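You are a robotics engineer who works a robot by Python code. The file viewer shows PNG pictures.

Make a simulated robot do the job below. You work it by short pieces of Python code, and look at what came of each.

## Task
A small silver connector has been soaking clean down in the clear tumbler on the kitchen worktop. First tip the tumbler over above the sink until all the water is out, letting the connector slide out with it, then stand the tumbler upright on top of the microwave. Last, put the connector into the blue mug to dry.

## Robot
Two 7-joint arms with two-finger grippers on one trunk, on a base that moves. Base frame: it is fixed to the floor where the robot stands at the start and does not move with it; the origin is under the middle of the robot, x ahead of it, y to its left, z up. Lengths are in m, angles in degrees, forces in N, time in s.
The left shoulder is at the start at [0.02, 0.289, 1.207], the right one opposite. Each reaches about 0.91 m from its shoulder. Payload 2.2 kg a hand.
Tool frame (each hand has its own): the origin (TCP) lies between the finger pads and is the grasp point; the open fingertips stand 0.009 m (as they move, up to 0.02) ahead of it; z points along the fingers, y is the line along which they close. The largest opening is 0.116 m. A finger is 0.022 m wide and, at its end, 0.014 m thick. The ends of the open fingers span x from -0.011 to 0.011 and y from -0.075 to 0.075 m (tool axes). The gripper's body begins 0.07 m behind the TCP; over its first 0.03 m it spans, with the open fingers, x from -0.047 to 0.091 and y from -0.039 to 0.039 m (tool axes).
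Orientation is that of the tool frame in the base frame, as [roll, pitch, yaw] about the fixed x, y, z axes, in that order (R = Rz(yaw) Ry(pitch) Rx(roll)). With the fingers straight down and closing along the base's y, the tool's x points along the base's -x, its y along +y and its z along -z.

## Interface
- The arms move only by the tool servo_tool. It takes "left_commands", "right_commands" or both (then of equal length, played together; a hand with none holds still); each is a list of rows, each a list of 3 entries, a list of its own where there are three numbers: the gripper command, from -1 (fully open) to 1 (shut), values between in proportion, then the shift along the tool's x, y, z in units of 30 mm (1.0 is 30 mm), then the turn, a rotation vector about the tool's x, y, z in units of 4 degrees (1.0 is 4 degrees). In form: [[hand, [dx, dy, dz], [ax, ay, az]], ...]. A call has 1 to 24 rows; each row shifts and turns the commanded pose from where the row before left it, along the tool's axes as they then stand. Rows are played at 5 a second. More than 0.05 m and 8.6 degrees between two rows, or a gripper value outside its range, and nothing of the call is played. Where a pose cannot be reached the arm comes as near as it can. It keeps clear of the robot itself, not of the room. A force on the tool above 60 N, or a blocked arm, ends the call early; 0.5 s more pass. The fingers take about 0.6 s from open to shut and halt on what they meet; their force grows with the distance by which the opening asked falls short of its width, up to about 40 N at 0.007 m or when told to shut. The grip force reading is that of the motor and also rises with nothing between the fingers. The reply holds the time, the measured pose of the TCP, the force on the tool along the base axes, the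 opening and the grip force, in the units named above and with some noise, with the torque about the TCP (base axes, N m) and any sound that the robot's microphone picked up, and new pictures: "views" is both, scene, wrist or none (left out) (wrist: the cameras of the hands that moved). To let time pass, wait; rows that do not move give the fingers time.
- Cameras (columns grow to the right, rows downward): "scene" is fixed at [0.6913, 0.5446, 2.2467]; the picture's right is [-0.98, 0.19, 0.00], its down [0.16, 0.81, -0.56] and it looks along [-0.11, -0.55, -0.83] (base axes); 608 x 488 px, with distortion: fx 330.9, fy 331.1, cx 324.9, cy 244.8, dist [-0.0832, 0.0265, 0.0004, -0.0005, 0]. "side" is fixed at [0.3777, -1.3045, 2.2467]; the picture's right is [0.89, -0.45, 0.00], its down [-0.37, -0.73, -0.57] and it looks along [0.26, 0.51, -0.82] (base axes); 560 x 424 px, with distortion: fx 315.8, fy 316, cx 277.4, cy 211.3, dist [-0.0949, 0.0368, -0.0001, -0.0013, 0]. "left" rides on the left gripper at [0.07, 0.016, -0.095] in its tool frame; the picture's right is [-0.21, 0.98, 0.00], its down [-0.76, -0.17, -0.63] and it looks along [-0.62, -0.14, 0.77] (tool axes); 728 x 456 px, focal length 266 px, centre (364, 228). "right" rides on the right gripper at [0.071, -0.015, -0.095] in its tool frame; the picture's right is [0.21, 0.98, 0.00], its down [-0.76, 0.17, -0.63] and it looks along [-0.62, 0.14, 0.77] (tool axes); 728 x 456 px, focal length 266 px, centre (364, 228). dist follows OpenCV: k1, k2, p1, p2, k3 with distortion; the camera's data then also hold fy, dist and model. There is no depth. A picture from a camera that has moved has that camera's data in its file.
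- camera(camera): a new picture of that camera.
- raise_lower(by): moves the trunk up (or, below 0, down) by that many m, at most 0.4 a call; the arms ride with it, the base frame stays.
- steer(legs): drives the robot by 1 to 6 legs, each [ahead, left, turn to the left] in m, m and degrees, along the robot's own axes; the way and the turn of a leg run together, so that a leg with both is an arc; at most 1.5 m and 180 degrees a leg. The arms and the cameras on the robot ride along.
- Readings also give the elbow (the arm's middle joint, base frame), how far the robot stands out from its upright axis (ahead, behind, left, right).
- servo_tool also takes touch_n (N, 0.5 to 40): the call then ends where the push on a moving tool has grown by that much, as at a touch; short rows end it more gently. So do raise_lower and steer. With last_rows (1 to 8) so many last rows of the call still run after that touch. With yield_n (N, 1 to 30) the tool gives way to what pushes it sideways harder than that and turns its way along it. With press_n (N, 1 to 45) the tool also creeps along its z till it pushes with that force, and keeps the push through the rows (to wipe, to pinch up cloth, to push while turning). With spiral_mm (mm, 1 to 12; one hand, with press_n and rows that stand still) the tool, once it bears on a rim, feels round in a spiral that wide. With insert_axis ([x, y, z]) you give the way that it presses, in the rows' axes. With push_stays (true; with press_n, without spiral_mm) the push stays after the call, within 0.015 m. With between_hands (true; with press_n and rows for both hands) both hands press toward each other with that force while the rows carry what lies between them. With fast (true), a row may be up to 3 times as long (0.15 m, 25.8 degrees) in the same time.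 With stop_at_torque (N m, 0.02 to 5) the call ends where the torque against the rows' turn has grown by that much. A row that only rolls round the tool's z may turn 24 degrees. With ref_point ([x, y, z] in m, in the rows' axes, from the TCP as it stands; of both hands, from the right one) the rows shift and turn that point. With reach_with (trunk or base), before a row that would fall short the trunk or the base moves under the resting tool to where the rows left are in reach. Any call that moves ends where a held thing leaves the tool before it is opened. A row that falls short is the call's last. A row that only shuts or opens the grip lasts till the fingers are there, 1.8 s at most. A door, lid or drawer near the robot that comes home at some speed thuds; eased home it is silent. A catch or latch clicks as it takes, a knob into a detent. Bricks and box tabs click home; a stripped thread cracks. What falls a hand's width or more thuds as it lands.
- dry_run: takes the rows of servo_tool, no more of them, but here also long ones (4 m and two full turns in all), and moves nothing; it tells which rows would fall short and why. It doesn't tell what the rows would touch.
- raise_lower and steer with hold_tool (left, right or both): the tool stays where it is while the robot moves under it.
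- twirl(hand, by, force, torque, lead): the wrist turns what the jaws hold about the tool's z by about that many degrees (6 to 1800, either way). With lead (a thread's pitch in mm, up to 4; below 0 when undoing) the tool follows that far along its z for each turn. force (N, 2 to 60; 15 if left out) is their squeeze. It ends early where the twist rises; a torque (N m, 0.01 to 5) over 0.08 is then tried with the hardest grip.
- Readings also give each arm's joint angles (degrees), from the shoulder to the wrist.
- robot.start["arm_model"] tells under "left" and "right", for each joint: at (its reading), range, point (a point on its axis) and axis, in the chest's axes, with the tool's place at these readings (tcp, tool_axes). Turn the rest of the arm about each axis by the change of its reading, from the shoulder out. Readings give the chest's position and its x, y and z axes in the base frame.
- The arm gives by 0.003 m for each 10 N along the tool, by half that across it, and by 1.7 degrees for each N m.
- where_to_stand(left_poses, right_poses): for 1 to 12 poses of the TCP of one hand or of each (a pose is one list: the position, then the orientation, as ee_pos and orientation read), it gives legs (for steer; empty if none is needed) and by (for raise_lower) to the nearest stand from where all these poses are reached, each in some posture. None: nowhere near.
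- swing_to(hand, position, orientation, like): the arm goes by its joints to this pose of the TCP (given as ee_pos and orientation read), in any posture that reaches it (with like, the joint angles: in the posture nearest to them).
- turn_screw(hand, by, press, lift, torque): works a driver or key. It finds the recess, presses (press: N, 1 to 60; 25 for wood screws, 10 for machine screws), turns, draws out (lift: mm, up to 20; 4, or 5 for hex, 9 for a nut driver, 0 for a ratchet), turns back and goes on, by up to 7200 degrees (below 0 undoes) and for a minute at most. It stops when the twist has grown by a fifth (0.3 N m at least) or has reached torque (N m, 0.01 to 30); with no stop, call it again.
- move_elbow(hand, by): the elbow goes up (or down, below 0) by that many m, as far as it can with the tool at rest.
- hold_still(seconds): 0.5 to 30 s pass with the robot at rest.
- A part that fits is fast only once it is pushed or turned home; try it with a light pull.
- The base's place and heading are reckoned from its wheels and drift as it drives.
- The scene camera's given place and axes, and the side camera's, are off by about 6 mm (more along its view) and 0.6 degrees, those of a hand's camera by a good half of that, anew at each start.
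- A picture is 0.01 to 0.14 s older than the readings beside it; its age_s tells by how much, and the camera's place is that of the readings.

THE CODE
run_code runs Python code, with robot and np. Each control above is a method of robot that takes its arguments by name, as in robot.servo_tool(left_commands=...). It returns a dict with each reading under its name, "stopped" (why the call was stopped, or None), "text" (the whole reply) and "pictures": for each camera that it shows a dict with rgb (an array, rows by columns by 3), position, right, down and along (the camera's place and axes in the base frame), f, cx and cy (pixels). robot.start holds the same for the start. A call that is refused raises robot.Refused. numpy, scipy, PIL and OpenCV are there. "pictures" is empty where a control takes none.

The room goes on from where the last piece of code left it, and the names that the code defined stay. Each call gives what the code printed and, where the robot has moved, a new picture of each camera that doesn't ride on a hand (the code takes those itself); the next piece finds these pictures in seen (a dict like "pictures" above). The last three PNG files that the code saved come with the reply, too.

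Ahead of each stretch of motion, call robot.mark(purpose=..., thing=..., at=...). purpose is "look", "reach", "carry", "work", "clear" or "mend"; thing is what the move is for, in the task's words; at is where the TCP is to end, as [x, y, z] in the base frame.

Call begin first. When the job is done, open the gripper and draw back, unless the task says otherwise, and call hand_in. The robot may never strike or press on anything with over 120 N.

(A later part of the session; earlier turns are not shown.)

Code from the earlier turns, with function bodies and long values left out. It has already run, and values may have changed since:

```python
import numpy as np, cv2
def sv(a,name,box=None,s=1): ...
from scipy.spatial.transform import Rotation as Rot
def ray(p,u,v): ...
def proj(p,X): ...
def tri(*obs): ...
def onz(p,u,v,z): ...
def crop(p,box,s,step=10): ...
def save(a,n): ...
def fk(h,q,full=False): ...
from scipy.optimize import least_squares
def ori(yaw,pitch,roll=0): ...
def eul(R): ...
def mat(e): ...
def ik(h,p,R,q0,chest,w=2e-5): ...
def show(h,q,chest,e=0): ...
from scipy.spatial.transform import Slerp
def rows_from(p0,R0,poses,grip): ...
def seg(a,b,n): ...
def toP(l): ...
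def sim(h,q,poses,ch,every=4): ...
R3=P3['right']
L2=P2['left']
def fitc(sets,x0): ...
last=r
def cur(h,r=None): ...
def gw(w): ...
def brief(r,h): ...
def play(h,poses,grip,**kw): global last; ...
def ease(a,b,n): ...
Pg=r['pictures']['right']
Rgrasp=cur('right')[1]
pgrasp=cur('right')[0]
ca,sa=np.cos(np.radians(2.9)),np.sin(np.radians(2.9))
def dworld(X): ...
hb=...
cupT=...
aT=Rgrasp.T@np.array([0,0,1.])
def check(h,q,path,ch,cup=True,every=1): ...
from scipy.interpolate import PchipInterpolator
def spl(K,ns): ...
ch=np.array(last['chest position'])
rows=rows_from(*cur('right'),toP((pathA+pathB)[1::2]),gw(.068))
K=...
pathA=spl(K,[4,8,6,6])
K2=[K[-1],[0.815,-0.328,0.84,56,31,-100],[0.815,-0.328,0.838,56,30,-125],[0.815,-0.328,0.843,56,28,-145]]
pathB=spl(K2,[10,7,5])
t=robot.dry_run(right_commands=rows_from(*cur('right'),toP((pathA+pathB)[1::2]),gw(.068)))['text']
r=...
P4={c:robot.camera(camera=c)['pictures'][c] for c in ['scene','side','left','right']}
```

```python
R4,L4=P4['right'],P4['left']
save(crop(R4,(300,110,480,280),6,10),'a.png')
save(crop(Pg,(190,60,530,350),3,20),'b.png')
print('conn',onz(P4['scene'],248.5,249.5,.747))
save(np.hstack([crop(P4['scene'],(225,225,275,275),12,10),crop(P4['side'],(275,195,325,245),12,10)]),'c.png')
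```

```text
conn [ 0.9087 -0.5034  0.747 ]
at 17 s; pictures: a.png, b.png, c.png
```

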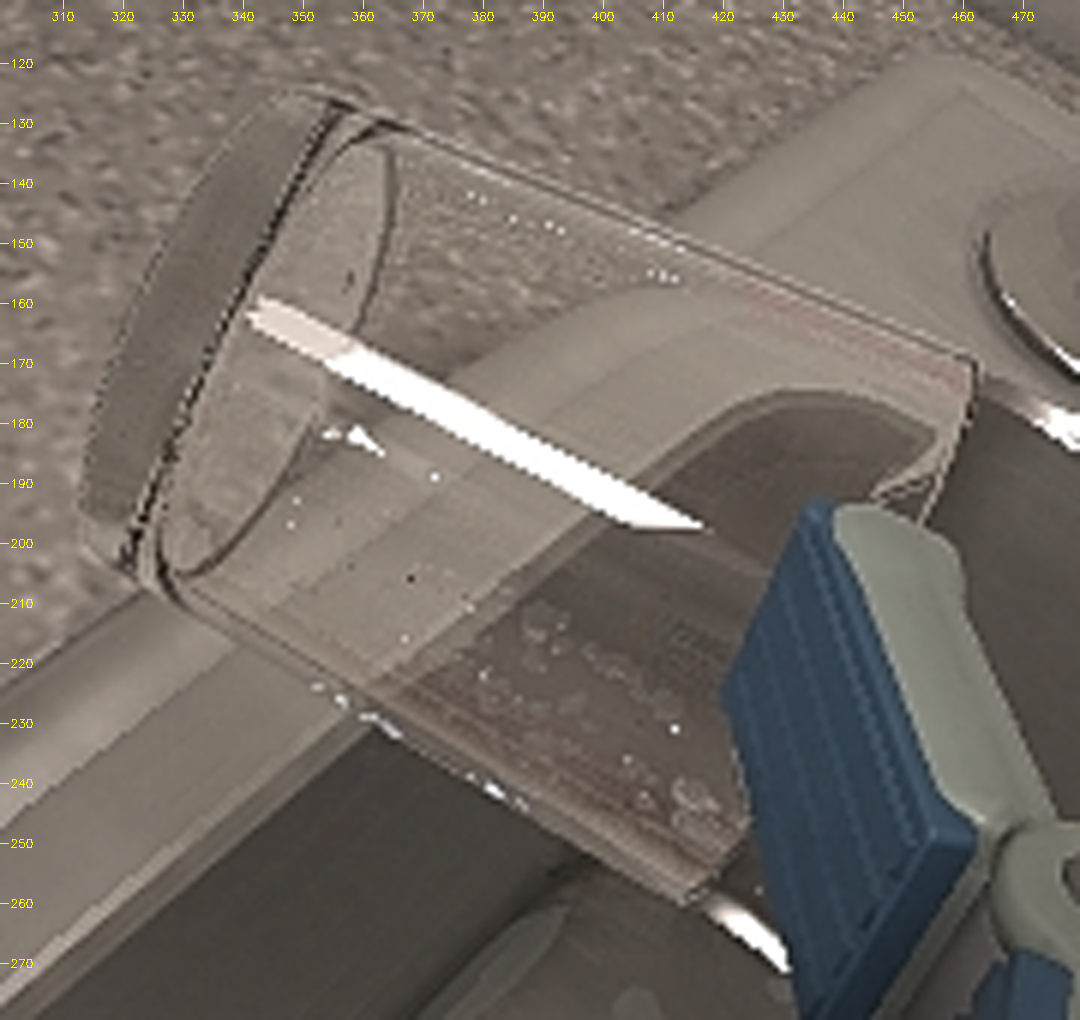

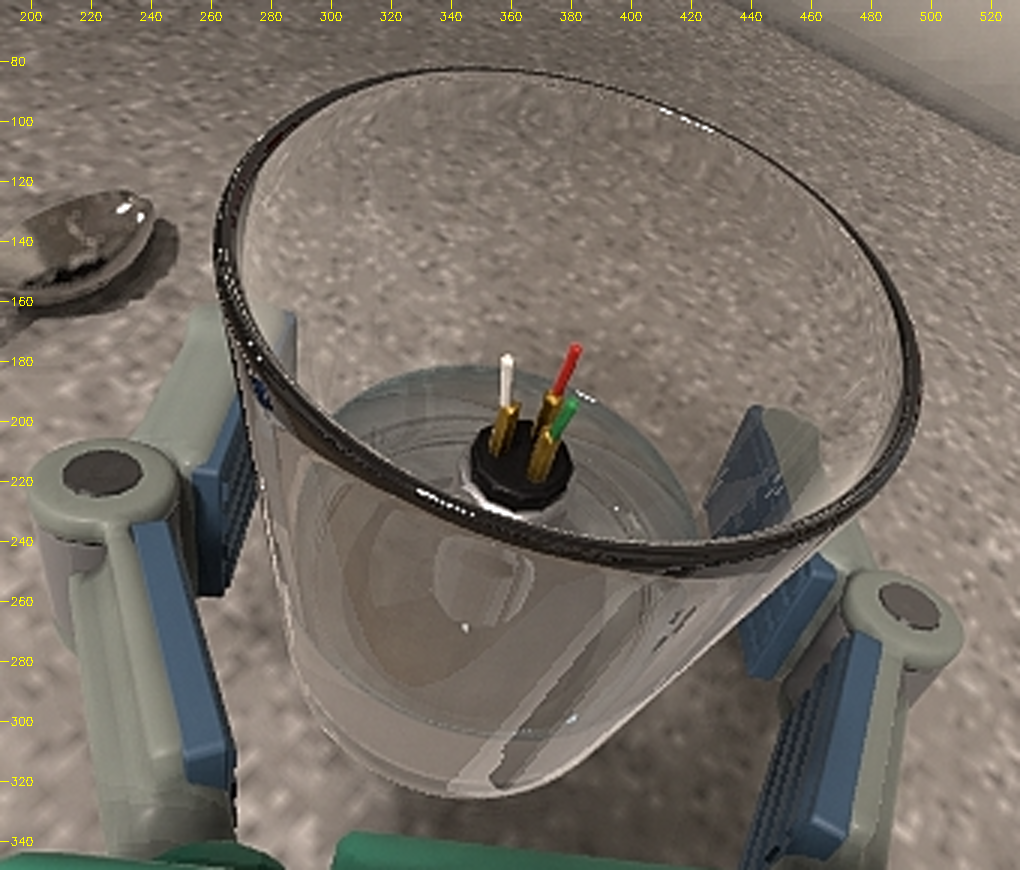

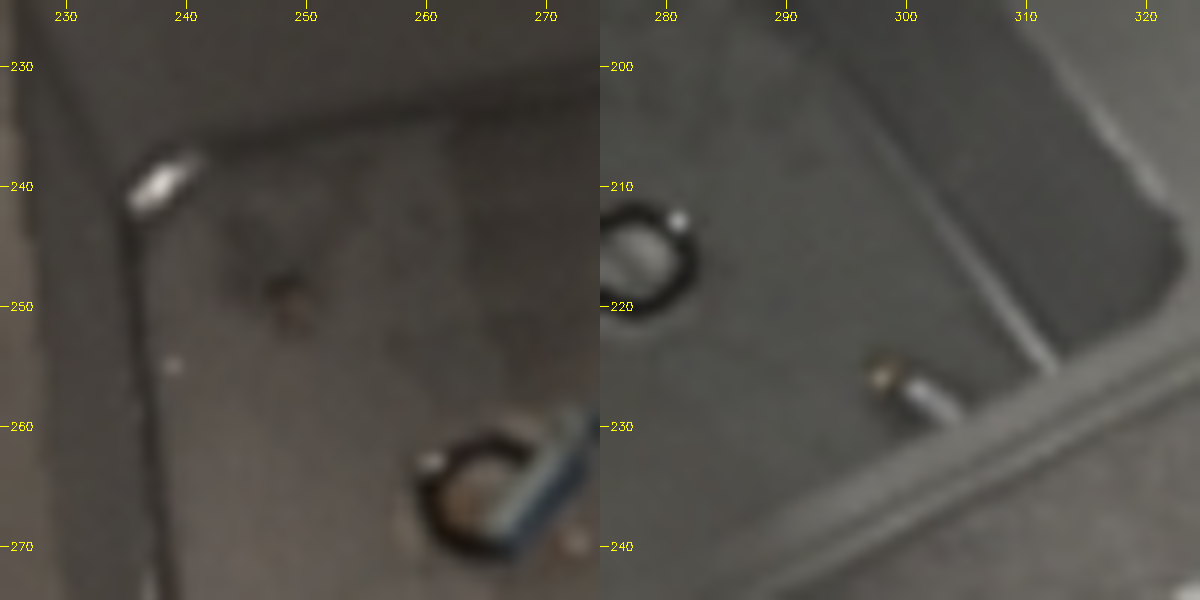

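```python
def axd(az,el): az,el=np.radians([az,el]);return np.array([np.cos(el)*np.cos(az),np.cos(el)*np.sin(az),np.sin(el)])
def ringpts(C,a,r,n=240):
    u=np.cross(a,[0.3,0.5,0.81]);u/=np.linalg.norm(u);v=np.cross(a,u);t=np.linspace(0,2*np.pi,n)
    return C+r*(np.cos(t)[:,None]*u+np.sin(t)[:,None]*v)
def d2poly(U,uv):
    A=U[:-1];B=U[1:];d=B-A;t=np.clip(((uv-A)*d).sum(1)/(d*d).sum(1),0,1)
    return np.linalg.norm(A+d*t[:,None]-uv,axis=1).min()
def coneres(B,a,H,r0,r1,obs):
    o=[]
    for p,kind,uvs in obs:
        if kind in('rim','base'):
            U=proj(p,ringpts(B+a*H*(kind=='rim'),a,r1 if kind=='rim' else r0))
            o+=[d2poly(U,np.array(uv,float)) for uv in uvs]
        else:
            for uv in uvs:
                c,d=ray(p,*uv);n=np.cross(d,a);nn=np.linalg.norm(n)
                dist=abs((B-c)@n)/nn
                s=np.cross(c-B,d)@np.cross(a,d)/nn**2
                o.append((dist-(r0+(r1-r0)*s/H))*266/np.linalg.norm(B+a*s-c))
    return np.array(o)
obsU=[(R3,'rim',[(303.5,112),(312,94.5),(340,84.5),(375,91.5),(400,107.5),(412,130),(398,151),(375,152.5),(345,147.5),(315,131.5)]),
      (R3,'base',[(312,213),(328,223),(346,227),(362,223)]),(R3,'side',[(304,150),(305.5,195),(398,162),(374,210)]),
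      (L2,'rim',[(325,186),(332,170),(350,164.2),(367.5,170.5),(376.8,187),(369.4,203.4),(351,209.8),(332.6,203.4)]),(L2,'base',[(351,144.5),(363,147)]),
      (Pg,'rim',[(261,140),(285,99),(345,82),(420,97),(470,130),(497,185),(474,230),(420,252),(360,241),(290,205)]),
      (Pg,'side',[(277,230),(287,280),(440,259),(400,299)]),(Pg,'base',[(315,317),(350,326),(378,317)])]
s=least_squares(lambda x:coneres(np.array(x[:3]),np.array([0,0,1.]),*x[3:],obsU),[.745,-.014,.902,.098,.033,.039],x_scale=.01,loss='soft_l1')
print(s.x.round(4),s.fun.round(1))
Hc,r0c,r1c=s.x[3:];Bup=s.x[:3]
print('cup axis in tool frame at grasp',Rgrasp.T@(np.r_[Bup[:2],pgrasp[2]]-pgrasp))
obsL=[(R4,'side',[(370,131.5),(410,149),(455,168),(335,213.5),(370,234),(408,257.5)]),(R4,'rim',[(462.5,171),(459,185),(453,197),(415,260),(423,251)]),
      (R4,'base',[(346,125),(332,139),(322,158),(314,181),(312.5,195)]),
      (L4,'side',[(262,219),(285,209),(282,254),(303,242)]),(L4,'rim',[(255,227),(256.5,239),(265,252),(276,256.5),(282,244),(277,229)]),(L4,'base',[(301,204),(311,213),(316.3,226),(314,235)])]
s=least_squares(lambda x:coneres(np.array(x[:3]),axd(x[3]*100,x[4]*100),Hc,r0c,r1c,obsL),[.83,-.125,.945,-.65,0],x_scale=.01,loss='soft_l1')
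print(s.x.round(4),s.fun.round(1))
Bl=s.x[:3];al=axd(s.x[3]*100,s.x[4]*100);print(Bl,al,Bl+al*Hc)
def draw(p,B,a,box,sc):
    im=crop(p,box,sc)
    for C,rr in((B,r0c),(B+a*Hc,r1c)):
        U=(proj(p,ringpts(C,a,rr,60))-box[:2]+.5)*sc
        cv2.polylines(im,[U.astype(np.int32)],True,(0,255,0),1)
    return im
save(draw(R4,Bl,al,np.array((300,110,480,280)),6),'a.png');save(draw(L4,Bl,al,np.array((230,180,340,280)),8),'b.png')
```

```text
[ 0.7505 -0.0113  0.9041  0.0938  0.0348  0.0404] [ 1.3  2.2  1.1  1.9  3.   2.1  3.1  1.2  1.6  2.5  1.4  0.   0.2  0.5
  1.5  1.5 -1.  -1.   2.7  5.   3.8  1.3  1.9  3.7  2.6  0.1  2.2  1.2
  2.3  0.3  2.4  4.2  4.6  2.4  1.4  1.7  2.4  0.1 -0.7  0.2 -1.6  1.4
  1.8  0.7  0.4]
cup axis in tool frame at grasp [0.00103442 0.00010094 0.0038599 ]
[ 0.8275 -0.1209  0.9437 -0.7555  0.0338] [ 0.8 -1.  -2.4 -0.4 -1.5 -1.6  1.4  0.3  0.2  0.3  0.1  1.1  0.2  1.2
  0.7  0.2  0.8  1.3 -0.5 -1.3  0.8  0.7  0.3  0.5  0.8  0.3  0.   1.5
  1.9  1.6]
[ 0.8274699  -0.12088858  0.94371146] [ 0.24918222 -0.96666094  0.05894789] [ 0.85083696 -0.21153719  0.9492393 ]
at 17 s; pictures: a.png, b.png
```

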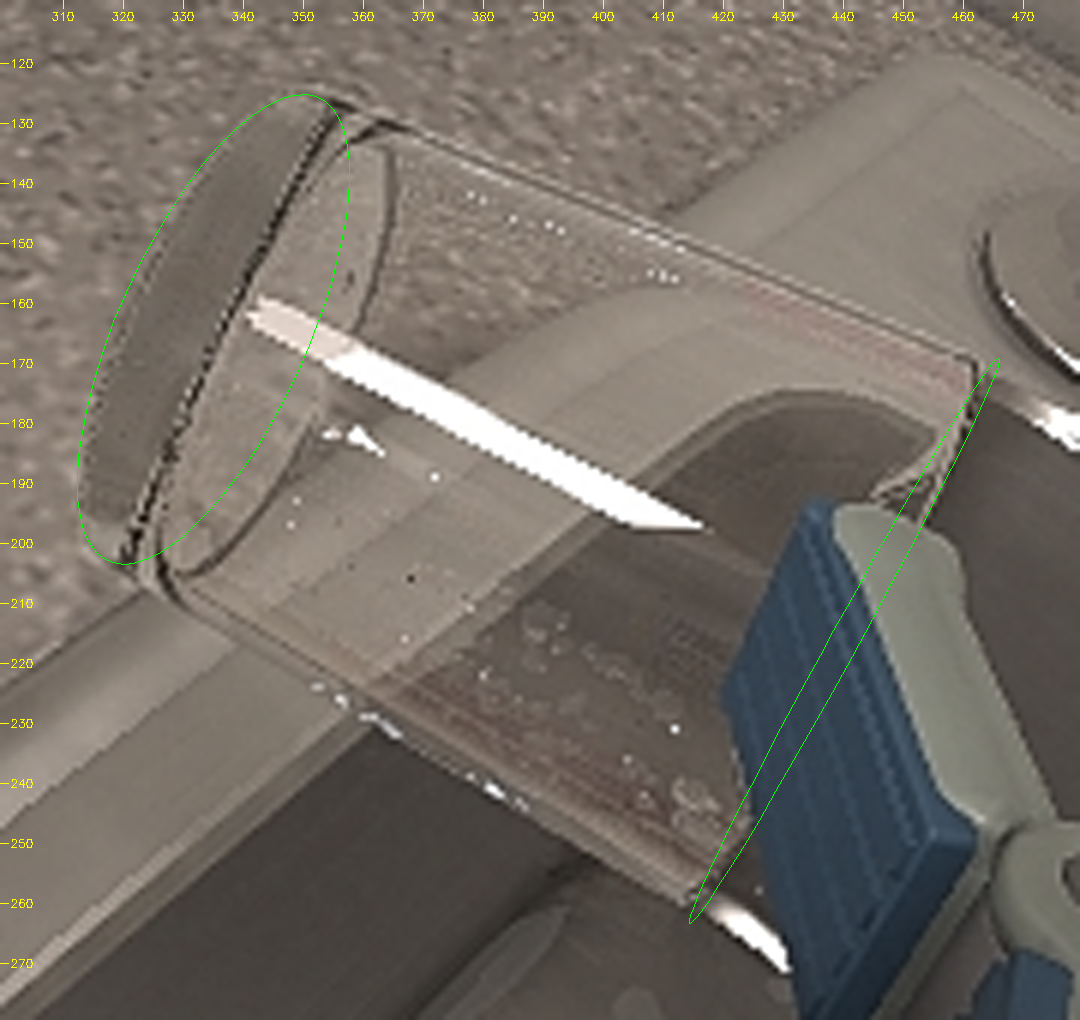

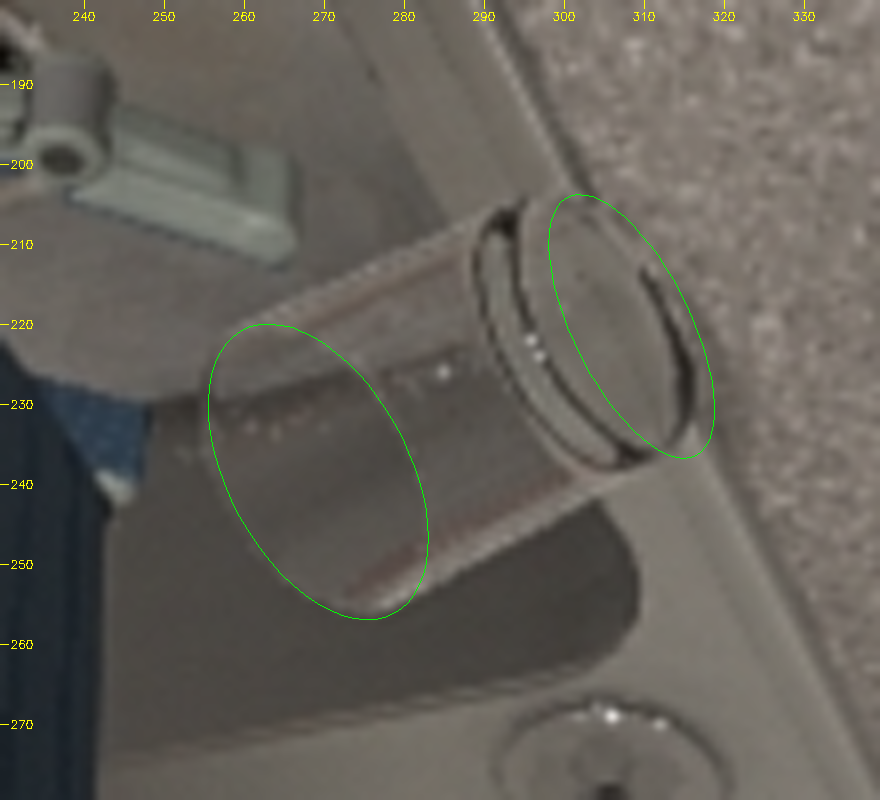

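```python
s=least_squares(lambda x:coneres(np.array(x[:3]),np.array([0,0,1.]),*x[3:],obsU[:5]),[.745,-.014,.902,.098,.033,.039],x_scale=.01,loss='soft_l1')
print(s.x.round(4),s.fun.round(1));Hc,r0c,r1c=s.x[3:];Bup=s.x[:3]
s=least_squares(lambda x:coneres(np.array(x[:3]),np.array([x[3],x[4],1.])/np.linalg.norm([x[3],x[4],1.]),Hc,r0c,r1c,obsU[5:]),[*Bup,0,0],x_scale=.01,loss='soft_l1')
print(s.x.round(4),s.fun.round(1))
ag=np.array([s.x[3],s.x[4],1.]);print('in tool',Rgrasp.T@(s.x[:3]+ag*0.056-pgrasp))
s=least_squares(lambda x:coneres(np.array(x[:3]),axd(x[3]*100,x[4]*100),Hc,r0c,r1c,obsL),[.83,-.125,.945,-.65,0],x_scale=.01,loss='soft_l1')
print(s.x.round(4),s.fun.round(1))
Bl=s.x[:3];al=axd(s.x[3]*100,s.x[4]*100);print(Bl,al,Bl+al*Hc)
# finger pad corners in the tool frame (top face x=+0.011)
def intool(p,pos,R,u,v,x=0.011):
    c,d=ray(p,u,v);c=R.T@(c-pos);d=R.T@d;return (c+d*(x-c[0])/d[0]).round(4)
print('grip L tip',intool(Pg,pgrasp,Rgrasp,288,164),'L heel',intool(Pg,pgrasp,Rgrasp,262,217),'R tip',intool(Pg,pgrasp,Rgrasp,440,195),'R heel',intool(Pg,pgrasp,Rgrasp,461,250))
p4,R4m=cur('right')
print('now L tip',intool(R4,p4,R4m,293,165),'L heel',intool(R4,p4,R4m,269,217),'R tip',intool(R4,p4,R4m,434,194),'R heel',intool(R4,p4,R4m,455,250))
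```

```text
[ 0.7444 -0.0138  0.9114  0.0887  0.034   0.039 ] [ 0.9  1.9  0.6  0.3  0.4  0.1  2.3  0.6  0.8  0.2  0.2  0.7  0.1  0.2
 -0.1 -0.  -0.1 -0.4  0.4  2.   1.9  1.3  0.9  0.   0.2  0.3  1.   1.4]
[ 0.7491 -0.013   0.912  -0.0104  0.0063] [ 2.4  0.9  0.2  1.1  1.1  0.2  1.1  3.2  0.8  0.9  0.2  1.6 -2.   0.6
  0.5  0.4  0.3]
in tool [ 8.12292869e-03  1.64176127e-05 -5.43114566e-04]
[ 0.8214 -0.1248  0.9506 -0.7273  0.0075] [ 0.  -1.2 -2.  -1.  -1.4 -0.7  0.8  0.4  0.   0.1  0.6  0.2  0.5  0.
  0.   0.   0.9  0.6  0.5  0.1  0.4  0.1  0.3  0.5  1.5  0.5  0.6  0.6
  0.5  0.5]
[ 0.82142838 -0.12479     0.95063781] [ 0.29681262 -0.95484519  0.01315006] [ 0.84775015 -0.20946702  0.95180398]
grip L tip [ 0.011  -0.037   0.0195] L heel [ 0.011  -0.037  -0.0211] R tip [0.011  0.0372 0.0182] R heel [ 0.011   0.0365 -0.021 ]
now L tip [ 0.011  -0.0347  0.0179] L heel [ 0.011  -0.0346 -0.022 ] R tip [0.011  0.0342 0.0169] R heel [ 0.011   0.0342 -0.0227]
at 17 s; pictures: none, as the robot has not moved
```

```python
Bl=np.array([0.824,-0.123,0.947]);al=axd(-74,2);Hc=0.092
nl=np.cross([0,0,1.],al);nl/=np.linalg.norm(nl);ul=np.cross(al,nl)
print(al,nl,ul)
def graspR(th,be):
    th,be=np.radians([th,be]);w=nl*np.sin(be)-ul*np.cos(be)
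    z=-al*np.sin(th)+w*np.cos(th);x=al*np.cos(th)+w*np.sin(th)
    return np.stack([x,np.cross(z,x),z],1),w
ch=np.array(last['chest position'])
for dy in (0.12,0.16,0.2):
  for be in (8,14):
    Rn,w=graspR(18,be);pn=Bl+al*0.05+w*0.006
    q,e=ik('right',pn,Rn,np.array([110,20,30,40,-20,-60,-70.]),ch+[0.005,dy,0]);print(dy,be,end=' ');show('right',q,ch+[0.005,dy,0],e)
for be in (0,8,14):
    Rn,w=graspR(18,be);pn=Bl+al*0.05+w*0.006
    F=np.array([[x,sy*y,z] for x in(-.011,.011) for sy in(-1,1) for y,z in((.05,.015),(.064,.015),(.037,.019),(.051,.019))])@Rn.T+pn
    i=np.argsort(F[:,2])[:3];print(be,F[i].round(3))
print('rim pts',tri((R4,400,190),(L4,290,214)) )
print('rim corner',tri((R4,456,119),(L4,339.5,283),(R3,528,137),(Pg,587,152)))
```

```text
[ 0.27546944 -0.96067612  0.0348995 ] [ 0.9612617   0.27563736 -0.        ] [-0.0096196   0.03354755  0.99939083]
0.12 8 [ 96  -4  37  30 -22 -63 -91] err 0.0000 elbow [ 0.52 -0.34  1.22] wrist [ 0.828 -0.234  1.14 ]
0.12 14 [100   0  38  44 -25 -51 -90] err 0.0000 elbow [ 0.52 -0.37  1.25] wrist [ 0.809 -0.239  1.137]
0.16 8 [ 98   1  37  36 -23 -61 -93] err 0.0000 elbow [ 0.52 -0.33  1.24] wrist [ 0.828 -0.234  1.14 ]
0.16 14 [102   5  38  48 -26 -50 -92] err 0.0000 elbow [ 0.52 -0.36  1.26] wrist [ 0.809 -0.239  1.137]
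0.2 8 [ 99   6  37  40 -23 -61 -96] err 0.0000 elbow [ 0.52 -0.32  1.24] wrist [ 0.828 -0.234  1.14 ]
0.2 14 [102   9  38  50 -26 -50 -95] err 0.0000 elbow [ 0.51 -0.35  1.26] wrist [ 0.809 -0.239  1.137]
0 [[ 0.79  -0.19   0.921]
 [ 0.804 -0.187  0.921]
 [ 0.875 -0.166  0.921]]
8 [[ 0.794 -0.189  0.915]
 [ 0.808 -0.186  0.917]
 [ 0.782 -0.194  0.917]]
14 [[ 0.798 -0.189  0.91 ]
 [ 0.786 -0.193  0.911]
 [ 0.811 -0.185  0.913]]
rim pts (array([ 0.8338, -0.1674,  0.9353]), [0.0203, 0.0203])
rim corner (array([ 1.0598, -0.1229,  0.9107]), [0.0005, 0.0042, 0.0009, 0.0042])
at 17 s; pictures: none, as the robot has not moved
```

```python
Rn,w=graspR(18,12);pn=Bl+al*0.05+w*0.007
pre2=pn-0.115*Rn[:,2];print(pn,pre2,eul(Rn))
dy=0.14
ret=spl([np.r_[cur('right')[0],40,16,0],[0.735,-0.225,1.05,40,20,0],[0.70,-0.27,1.14,38,38,0]],[3,5])
q=np.array(last['right_joint angles'])
for v in ret: q,e=ik('right',v[:3],ori(*v[3:]),q,ch)
show('right',q,ch,e)
ch2=ch+[0.003,dy,0]
for seed in ([120,15,35,60,-25,-50,-90],[110,15,50,60,-40,-50,-90]):
  q1,e=ik('right',pre2,Rn,np.array(seed,float),ch2);show('right',q1,ch2,e)
  for t in np.linspace(0,1,11):
    qq=q+(q1-q)*t;p,R,pts,ax=fk('right',qq,True);H=hb@R.T+p+ch2
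    print('  ',(p+ch2).round(3),R[:,2].round(2),'minz %.3f clear %.3f'%(H[:,2].min(),dworld(H).min()),'ymax %.3f'%H[:,1].max(),(pts[5]+ch2).round(2))
```

```text
[ 0.83923834 -0.17086235  0.94190211] [ 0.82613985 -0.20768077  1.05005863] [-167.54163546   15.59814913  -70.17525056]
[144  10  31 112  21  10 130] err 0.0000 elbow [ 0.39 -0.55  1.48] wrist [ 0.571 -0.371  1.268]
[113   7  37  52 -23 -59 -90] err 0.0000 elbow [ 0.5  -0.39  1.33] wrist [ 0.802 -0.274  1.245]
   [ 0.703 -0.13   1.14 ] [ 0.62  0.49 -0.62] minz 1.121 clear 0.209 ymax -0.063 [ 0.57 -0.23  1.27]
   [ 0.719 -0.117  1.138] [ 0.56  0.53 -0.63] minz 1.100 clear 0.188 ymax -0.065 [ 0.6  -0.23  1.27]
   [ 0.734 -0.109  1.134] [ 0.51  0.57 -0.65] minz 1.081 clear 0.169 ymax -0.068 [ 0.63 -0.23  1.27]
   [ 0.749 -0.106  1.128] [ 0.45  0.58 -0.68] minz 1.067 clear 0.155 ymax -0.066 [ 0.66 -0.23  1.27]
   [ 0.762 -0.107  1.12 ] [ 0.39  0.58 -0.71] minz 1.060 clear 0.148 ymax -0.051 [ 0.68 -0.23  1.27]
   [ 0.776 -0.113  1.111] [ 0.34  0.57 -0.75] minz 1.054 clear 0.142 ymax -0.047 [ 0.7  -0.23  1.27]
   [ 0.788 -0.124  1.101] [ 0.29  0.55 -0.78] minz 1.052 clear 0.140 ymax -0.056 [ 0.73 -0.24  1.26]
   [ 0.8   -0.139  1.089] [ 0.25  0.51 -0.83] minz 1.054 clear 0.142 ymax -0.076 [ 0.75 -0.24  1.26]
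   [ 0.81  -0.158  1.076] [ 0.2   0.45 -0.87] minz 1.055 clear 0.100 ymax -0.110 [ 0.77 -0.25  1.26]
   [ 0.819 -0.181  1.063] [ 0.16  0.39 -0.91] minz 1.035 clear 0.067 ymax -0.157 [ 0.79 -0.26  1.25]
   [ 0.826 -0.208  1.05 ] [ 0.11  0.32 -0.94] minz 1.018 clear 0.055 ymax -0.173 [ 0.8  -0.27  1.25]
[109  11  49  52 -37 -61 -85] err 0.0000 elbow [ 0.5  -0.41  1.31] wrist [ 0.802 -0.274  1.245]
   [ 0.703 -0.13   1.14 ] [ 0.62  0.49 -0.62] minz 1.121 clear 0.209 ymax -0.063 [ 0.57 -0.23  1.27]
   [ 0.715 -0.109  1.14 ] [ 0.55  0.55 -0.62] minz 1.103 clear 0.191 ymax -0.058 [ 0.6  -0.22  1.27]
   [ 0.727 -0.094  1.139] [ 0.48  0.6  -0.64] minz 1.086 clear 0.174 ymax -0.059 [ 0.63 -0.22  1.27]
   [ 0.738 -0.086  1.136] [ 0.42  0.62 -0.66] minz 1.074 clear 0.162 ymax -0.050 [ 0.65 -0.22  1.27]
   [ 0.751 -0.085  1.13 ] [ 0.36  0.63 -0.69] minz 1.068 clear 0.156 ymax -0.029 [ 0.68 -0.22  1.27]
   [ 0.764 -0.091  1.121] [ 0.31  0.62 -0.73] minz 1.062 clear 0.150 ymax -0.026 [ 0.7  -0.22  1.27]
   [ 0.778 -0.102  1.111] [ 0.26  0.59 -0.77] minz 1.061 clear 0.149 ymax -0.036 [ 0.72 -0.22  1.27]
   [ 0.791 -0.12   1.098] [ 0.22  0.54 -0.81] minz 1.062 clear 0.150 ymax -0.059 [ 0.75 -0.23  1.27]
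   [ 0.805 -0.144  1.083] [ 0.19  0.48 -0.86] minz 1.062 clear 0.110 ymax -0.099 [ 0.77 -0.24  1.26]
   [ 0.817 -0.173  1.067] [ 0.15  0.4  -0.9 ] minz 1.039 clear 0.074 ymax -0.151 [ 0.79 -0.26  1.25]
   [ 0.826 -0.208  1.05 ] [ 0.11  0.32 -0.94] minz 1.018 clear 0.055 ymax -0.173 [ 0.8  -0.27  1.25]
at 17 s; pictures: none, as the robot has not moved
```

```python
robot.mark(purpose='mend',thing='clear tumbler',at=[float(x) for x in pn])
r=play('right',toP(ret),[gw(.068)]*3+[gw(.09),gw(.105)]+[gw(.105)]*3,views='none')
if r['stopped'] is None:
    last=robot.steer(legs=[[0,0.14,0]]);brief(last,'right');print(last['robot x, y, heading'])
    P5={c:robot.camera(camera=c)['pictures'][c] for c in ['right','left']}
    if last['stopped'] is None:
        last=robot.swing_to(hand='right',position=[float(x) for x in pre2],orientation=[float(x) for x in eul(Rn)],like=[113,7,37,52,-23,-59,-90]);brief(last,'right')
    P6={c:robot.camera(camera=c)['pictures'][c] for c in ['right','left']}
    save(draw(P6['right'],Bl,al,np.array((0,0,728,456)),2),'a.png')
    sv(P5['right']['rgb'],'b.png',None,2)
```

```text
t 19.3 stopped None {'ee_pos': [0.7005, -0.27, 1.14], 'orientation': [179.9, -52.2, 38.3], 'force': [-0.7, -0.2, -0.1], 'moment': [0.0, 0.03, 0.01], 'width': 0.1031, 'finger_force': 0.3, 'joint angles': [143.2, 11.1, 32.4, 112.1, 23.2, 11.0, 126.2], 'elbow': [0.3843, -0.5647, 1.4836]}
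["right joints allow a turn about the tool's z of: [150.0, -200.0]"]
t 21.2 stopped None {'ee_pos': [0.7012, -0.1278, 1.1398], 'orientation': [179.6, -52.1, 38.6], 'force': [0.2, 0.6, -0.8], 'moment': [-0.06, 0.01, -0.02], 'width': 0.1031, 'finger_force': 0.0, 'joint angles': [143.2, 10.9, 32.5, 112.1, 23.2, 11.1, 126.2], 'elbow': [0.3868, -0.4206, 1.4836]}
[]
[0.1313, -0.0811, -0.3]
t 25.9 stopped None {'ee_pos': [0.8272, -0.2079, 1.0503], 'orientation': [-167.7, 15.7, -70.1], 'force': [0.3, 0.1, 0.1], 'moment': [0.03, -0.02, -0.02], 'width': 0.1028, 'finger_force': 0.1, 'joint angles': [113.0, 7.3, 38.3, 52.0, -23.3, -58.8, -90.1], 'elbow': [0.4937, -0.3994, 1.3271]}
[]
at 26 s; pictures: scene, side, a.png, b.png
```

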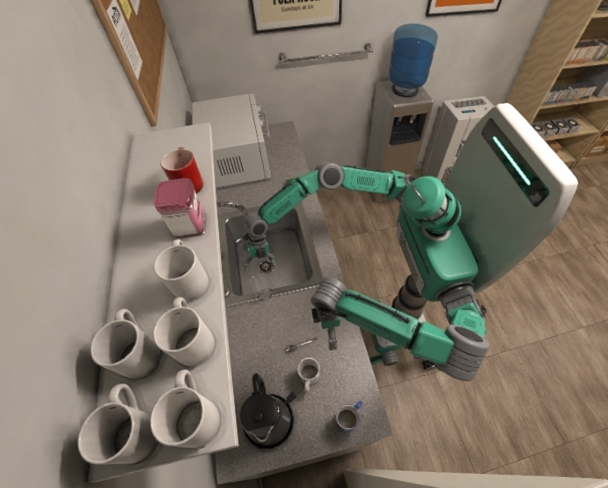

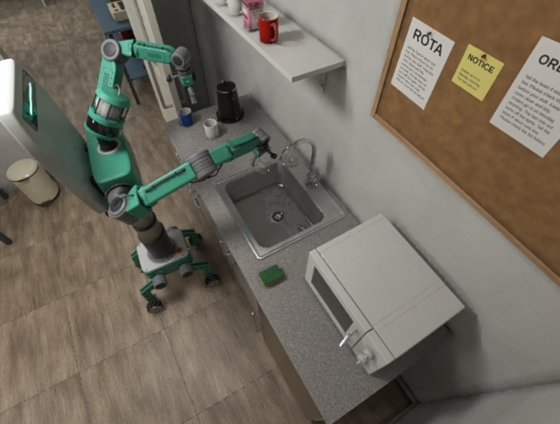

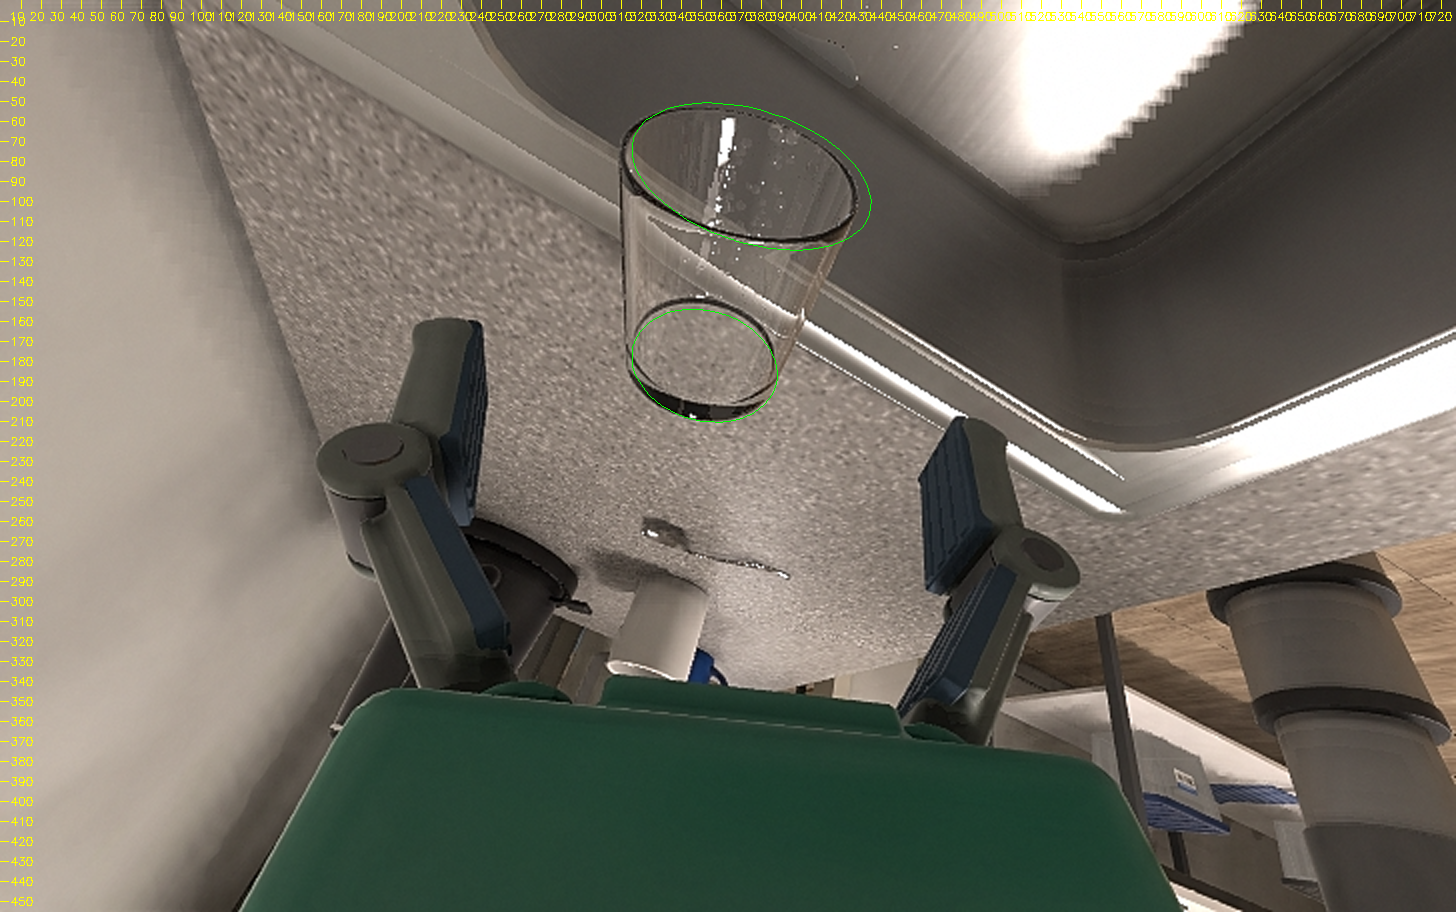

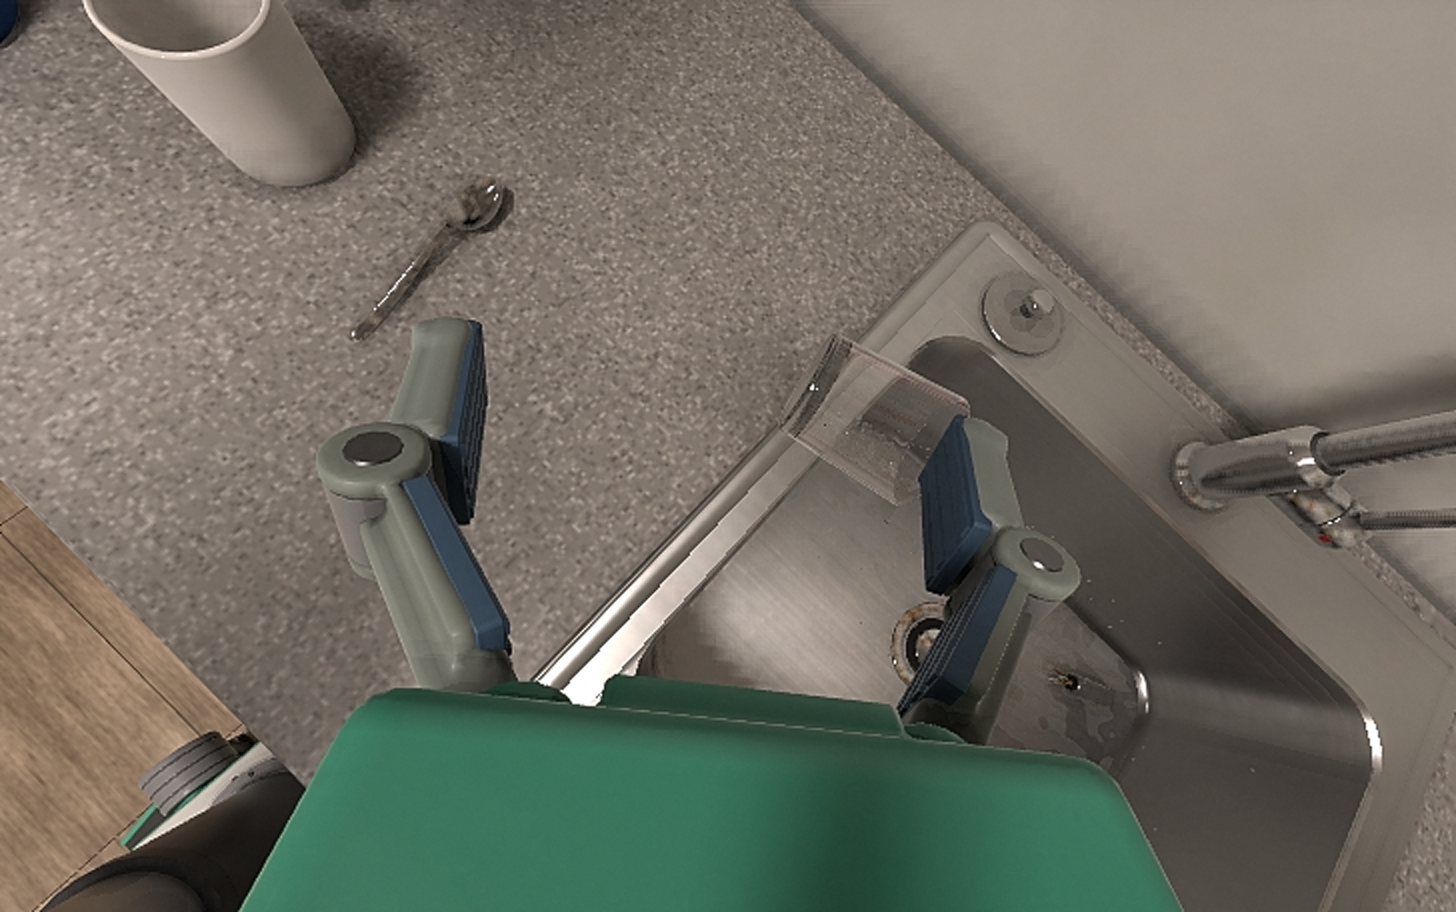

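```python
R5,R6=P5['right'],P6['right']
save(crop(R6,(295,40,445,220),6,10),'a.png')
save(crop(R5,(380,155,500,265),8,10),'b.png')
```

```text
at 26 s; pictures: a.png, b.png
```

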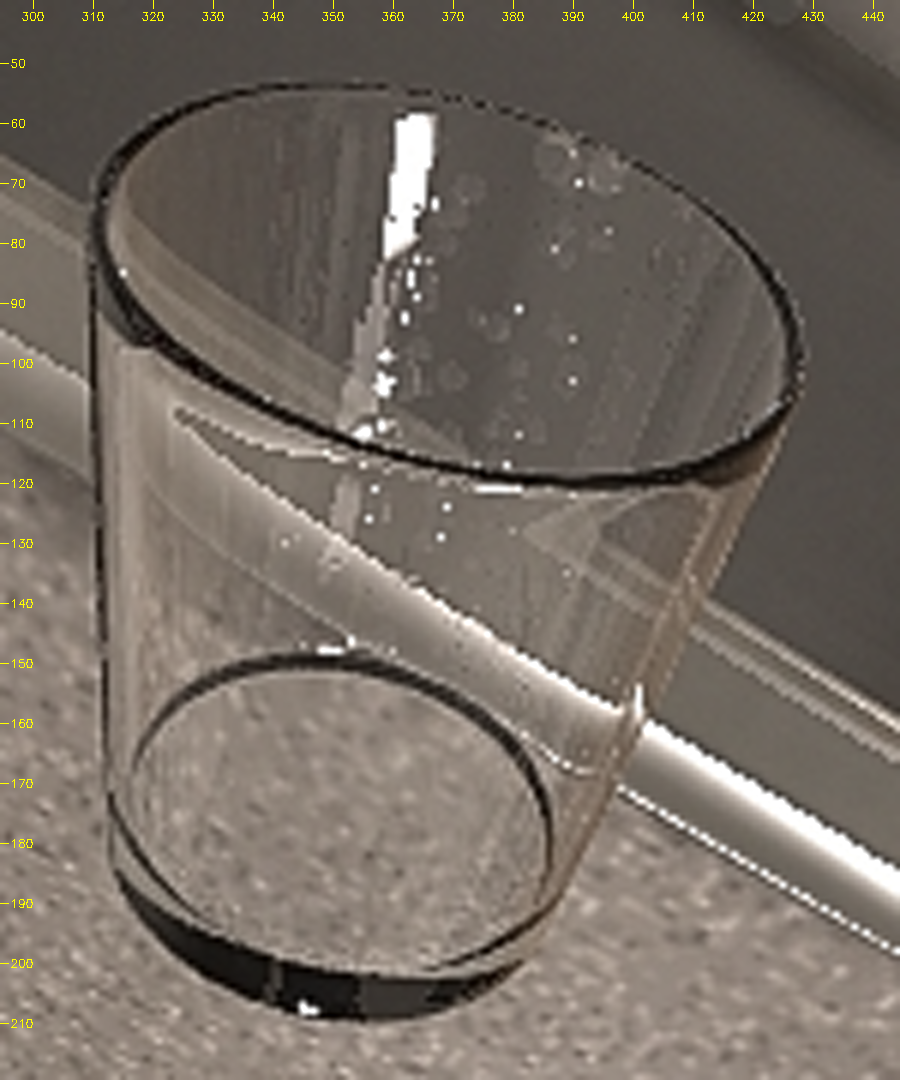

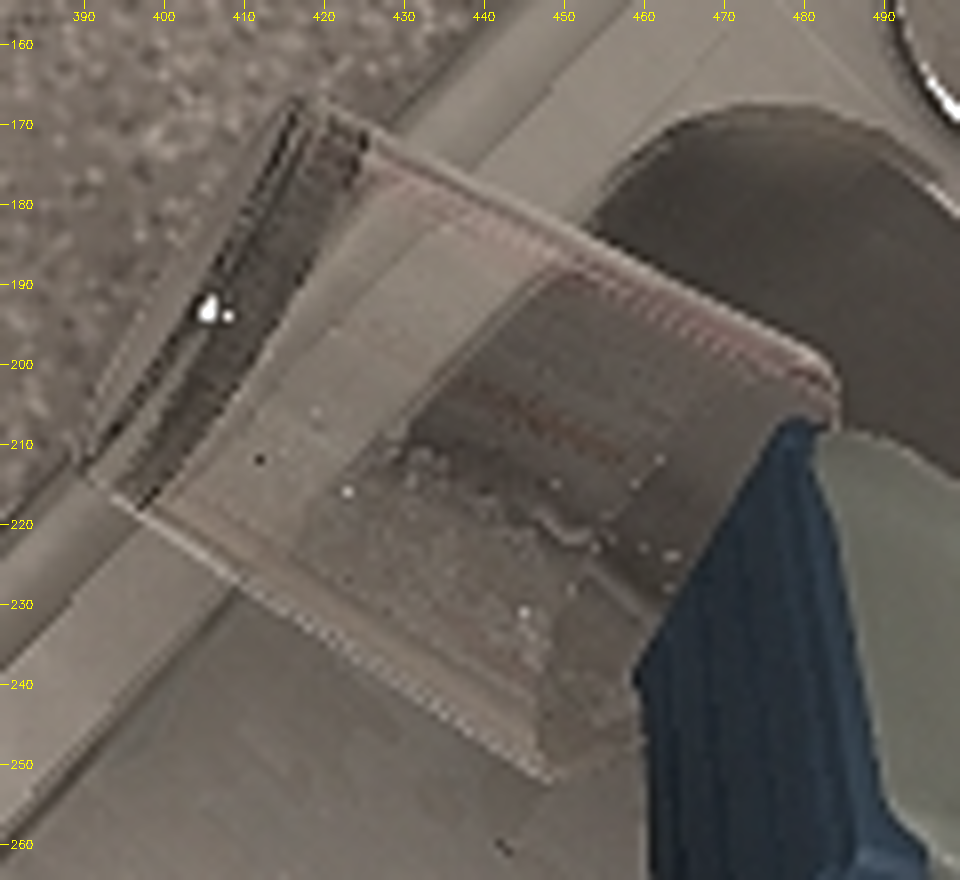

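```python
obs6=[(R6,'rim',[(309.3,75),(320,59.5),(348,53),(385,60),(412,73),(428.5,99),(415,118),(392,121),(360,115.5),(330,104)]),
      (R6,'side',[(309.5,110),(311.5,165),(416,131),(397,172)]),(R6,'base',[(318,193),(335,205),(355,209.7),(376,204)]),
      (R5,'side',[(428,171.5),(450,182.5),(476,196),(398,219.5),(420,234),(444,250)]),(R5,'rim',[(484.5,205),(449,252),(447,243),(450,229)]),(R5,'base',[(416,167),(402,188),(389.5,210)])]
s=least_squares(lambda x:coneres(np.array(x[:3]),axd(x[3]*100,x[4]*100),*x[5:],obs6),[*Bl,-.74,.02,.09,.034,.039],x_scale=.01,loss='soft_l1')
print(s.x.round(4),s.fun.round(1))
s2=least_squares(lambda x:coneres(np.array(x[:3]),axd(x[3]*100,x[4]*100),.089,.034,.039,obs6[:3]),[*Bl,-.74,.02],x_scale=.01,loss='soft_l1')
print(s2.x.round(4),s2.fun.round(1))
for x in (s.x,s2.x): print(x[:3]+axd(x[3]*100,x[4]*100)*.05)
for z in (.905,.91,.915): print([onz(R6,*uv,z) for uv in [(300,73),(420,142),(445,158)]],[onz(R5,*uv,z) for uv in [(409,228),(385,254),(455,178)]])
```

```text
[ 0.8258 -0.1235  0.9471 -0.7236  0.0052  0.0889  0.0352  0.0394] [ 0.3  0.2  0.1  0.7  0.   0.9  0.9  0.3  1.4  0.5  0.9  0.5 -0.1  0.2
  0.4  0.2  0.   0.8 -1.3 -0.9 -0.9  0.3  0.6  1.2  0.2  0.9  2.1  0.6
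  0.1  0.2  0.7]
[ 0.8262 -0.1242  0.9495 -0.7256  0.0024] [0.  0.5 0.  0.3 0.5 0.5 0.9 0.3 1.2 0.6 0.8 0.6 0.4 1.1 0.1 0.6 0.2 0.3]
[ 0.84095459 -0.1711198   0.94751753]
[ 0.84121491 -0.17190199  0.94974199]
[array([ 0.9072, -0.1573,  0.905 ]), array([ 0.7887, -0.1683,  0.905 ]), array([ 0.76  , -0.1695,  0.905 ])] [array([ 0.8127, -0.1666,  0.905 ]), array([ 0.7613, -0.1688,  0.905 ]), array([ 0.9235, -0.1616,  0.905 ])]
[array([ 0.906 , -0.1605,  0.91  ]), array([ 0.7902, -0.1713,  0.91  ]), array([ 0.7622, -0.1724,  0.91  ])] [array([ 0.8107, -0.1662,  0.91  ]), array([ 0.76  , -0.1684,  0.91  ]), array([ 0.9198, -0.1612,  0.91  ])]
[array([ 0.9048, -0.1638,  0.915 ]), array([ 0.7917, -0.1742,  0.915 ]), array([ 0.7643, -0.1754,  0.915 ])] [array([ 0.8086, -0.1657,  0.915 ]), array([ 0.7586, -0.1679,  0.915 ]), array([ 0.9161, -0.1609,  0.915 ])]
at 26 s; pictures: none, as the robot has not moved
```

```python
Bl=np.array([0.826,-0.1238,0.948]);al=axd(-72.5,0.5);Hc,r0c,r1c=0.089,0.0345,0.039
nl=np.cross([0,0,1.],al);nl/=np.linalg.norm(nl);ul=np.cross(al,nl)
Rn,w=graspR(18,12);pn=Bl+al*0.050+w*0.008
def line(p0,R0,p1,R1,n,e=True):
    sl=Slerp([0,1],Rot.from_matrix([R0,R1]));o=[]
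    for i in range(n):
        t=(i+1)/n
        if e:t=0.5-0.5*np.cos(np.pi*t)
        o.append((np.array(p0)+(np.array(p1)-p0)*t,sl(min(t,1)).as_matrix()))
    return o
poses=line(*cur('right'),pn,Rn,8)+[(pn,Rn)]*7
GT=gw(0.0715)
grip=[gw(.105)]*8+[gw(.095),gw(.086),gw(.078)]+[GT]*4
print(pn,robot.dry_run(right_commands=rows_from(*cur('right'),poses,grip))['text'])
r=play('right',poses,grip,views='wrist')
Q1=r['pictures']['right'];pq1,Rq1=cur('right')
save(draw(Q1,Bl,al,np.array((0,0,728,456)),2),'a.png')
```

```text
[ 0.84264156 -0.171049    0.94061144] every row is in reach
t 31.1 stopped None {'ee_pos': [0.8426, -0.1711, 0.9406], 'orientation': [-167.6, 16.8, -68.9], 'force': [-0.2, 0.1, -0.1], 'mean force': [0.1, -0.18, 0.04], 'moment': [-0.06, -0.06, -0.02], 'width': 0.0785, 'finger_force': 37.1, 'joint angles': [98.2, 0.5, 38.6, 38.0, -22.6, -56.3, -94.4], 'elbow': [0.5108, -0.3523, 1.2386]}
["right joints allow a turn about the tool's z of: [280.0, -80.0]"]
at 31 s; pictures: scene, side, a.png
```

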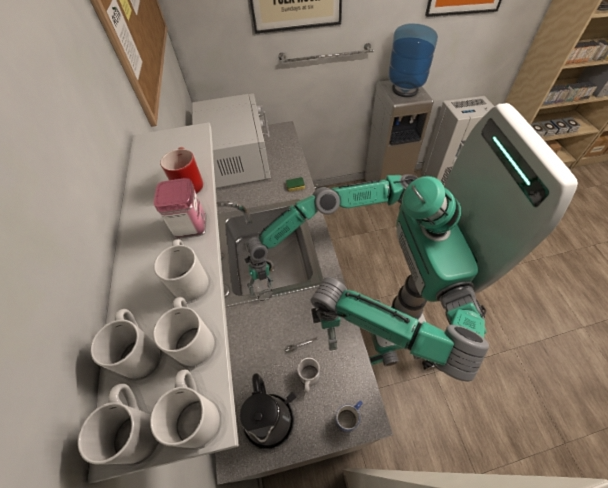

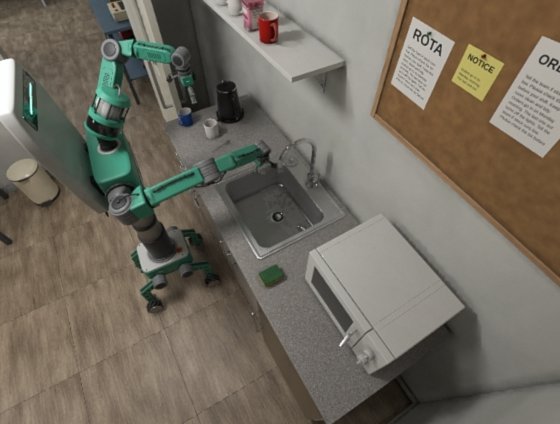

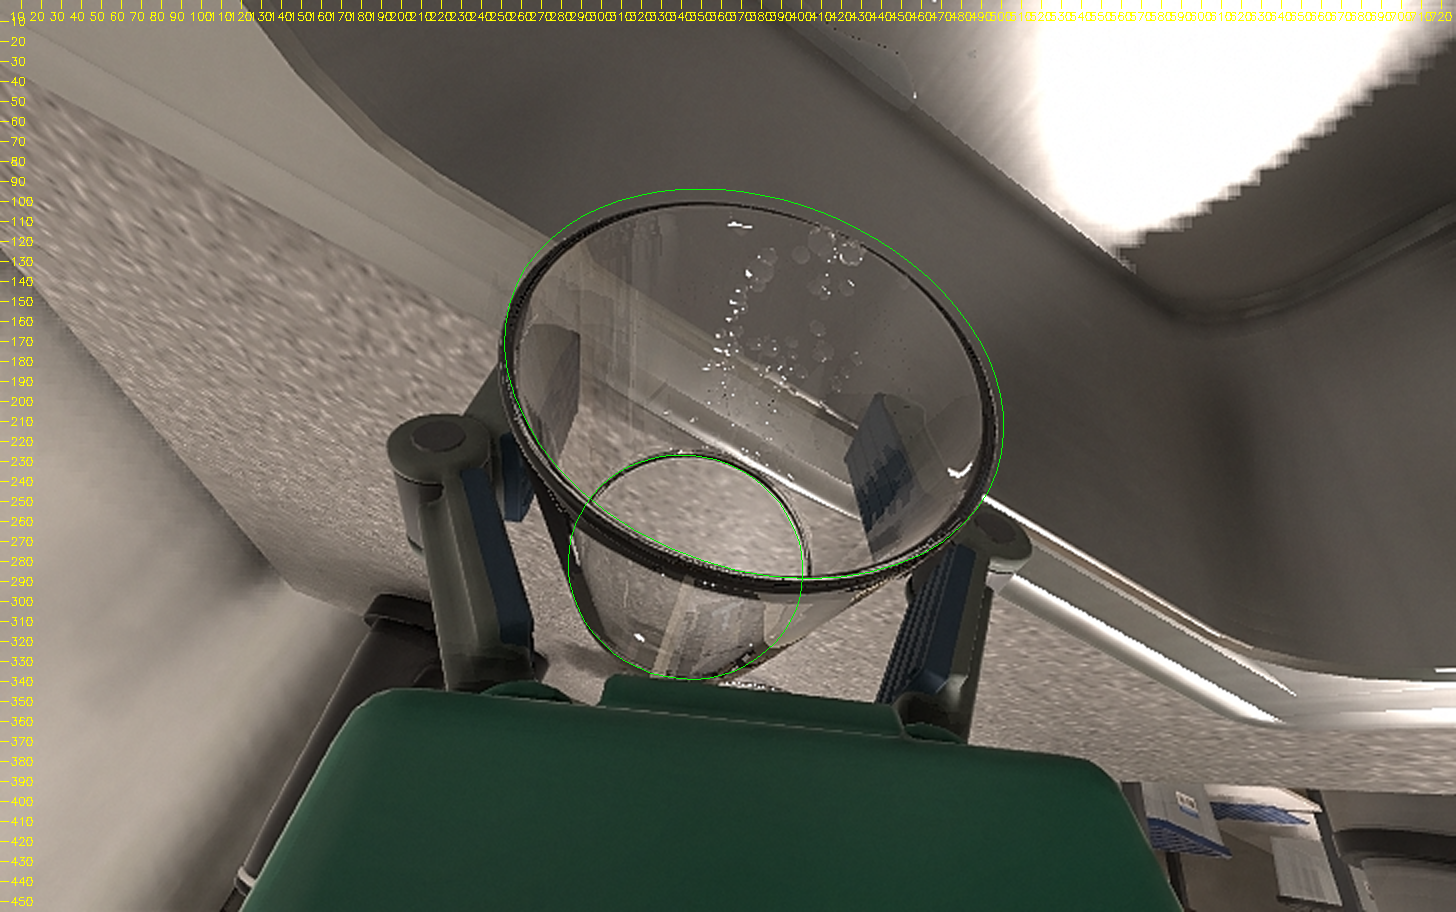

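```python
p0,R0=cur('right')
poses=[(p0+[0,0,.003],R0),(p0+[0,0,.008],R0)]+[(p0+[0,0,.008],R0)]*6
r=play('right',poses,GT,views='wrist')
Q2=r['pictures']['right']
def cmp(A,B,box=(180,70,540,370),s=3):
    a=cv2.cvtColor(crop(A,box,s,50),cv2.COLOR_RGB2GRAY);b=cv2.cvtColor(crop(B,box,s,50),cv2.COLOR_RGB2GRAY)
    return np.dstack([a,b,b])
save(cmp(Q1,Q2),'a.png')
```

```text
t 33.1 stopped None {'ee_pos': [0.8419, -0.1709, 0.9486], 'orientation': [-167.4, 17.0, -68.8], 'force': [0.7, 0.4, -2.9], 'mean force': [-0.21, 0.07, -2.73], 'moment': [-0.02, -0.05, 0.02], 'width': 0.0785, 'finger_force': 37.8, 'joint angles': [99.4, 1.0, 38.8, 39.1, -22.4, -56.3, -94.3], 'elbow': [0.5129, -0.3571, 1.2453]}
["right joints allow a turn about the tool's z of: [280.0, -80.0]"]
at 33 s; pictures: scene, side, a.png
```

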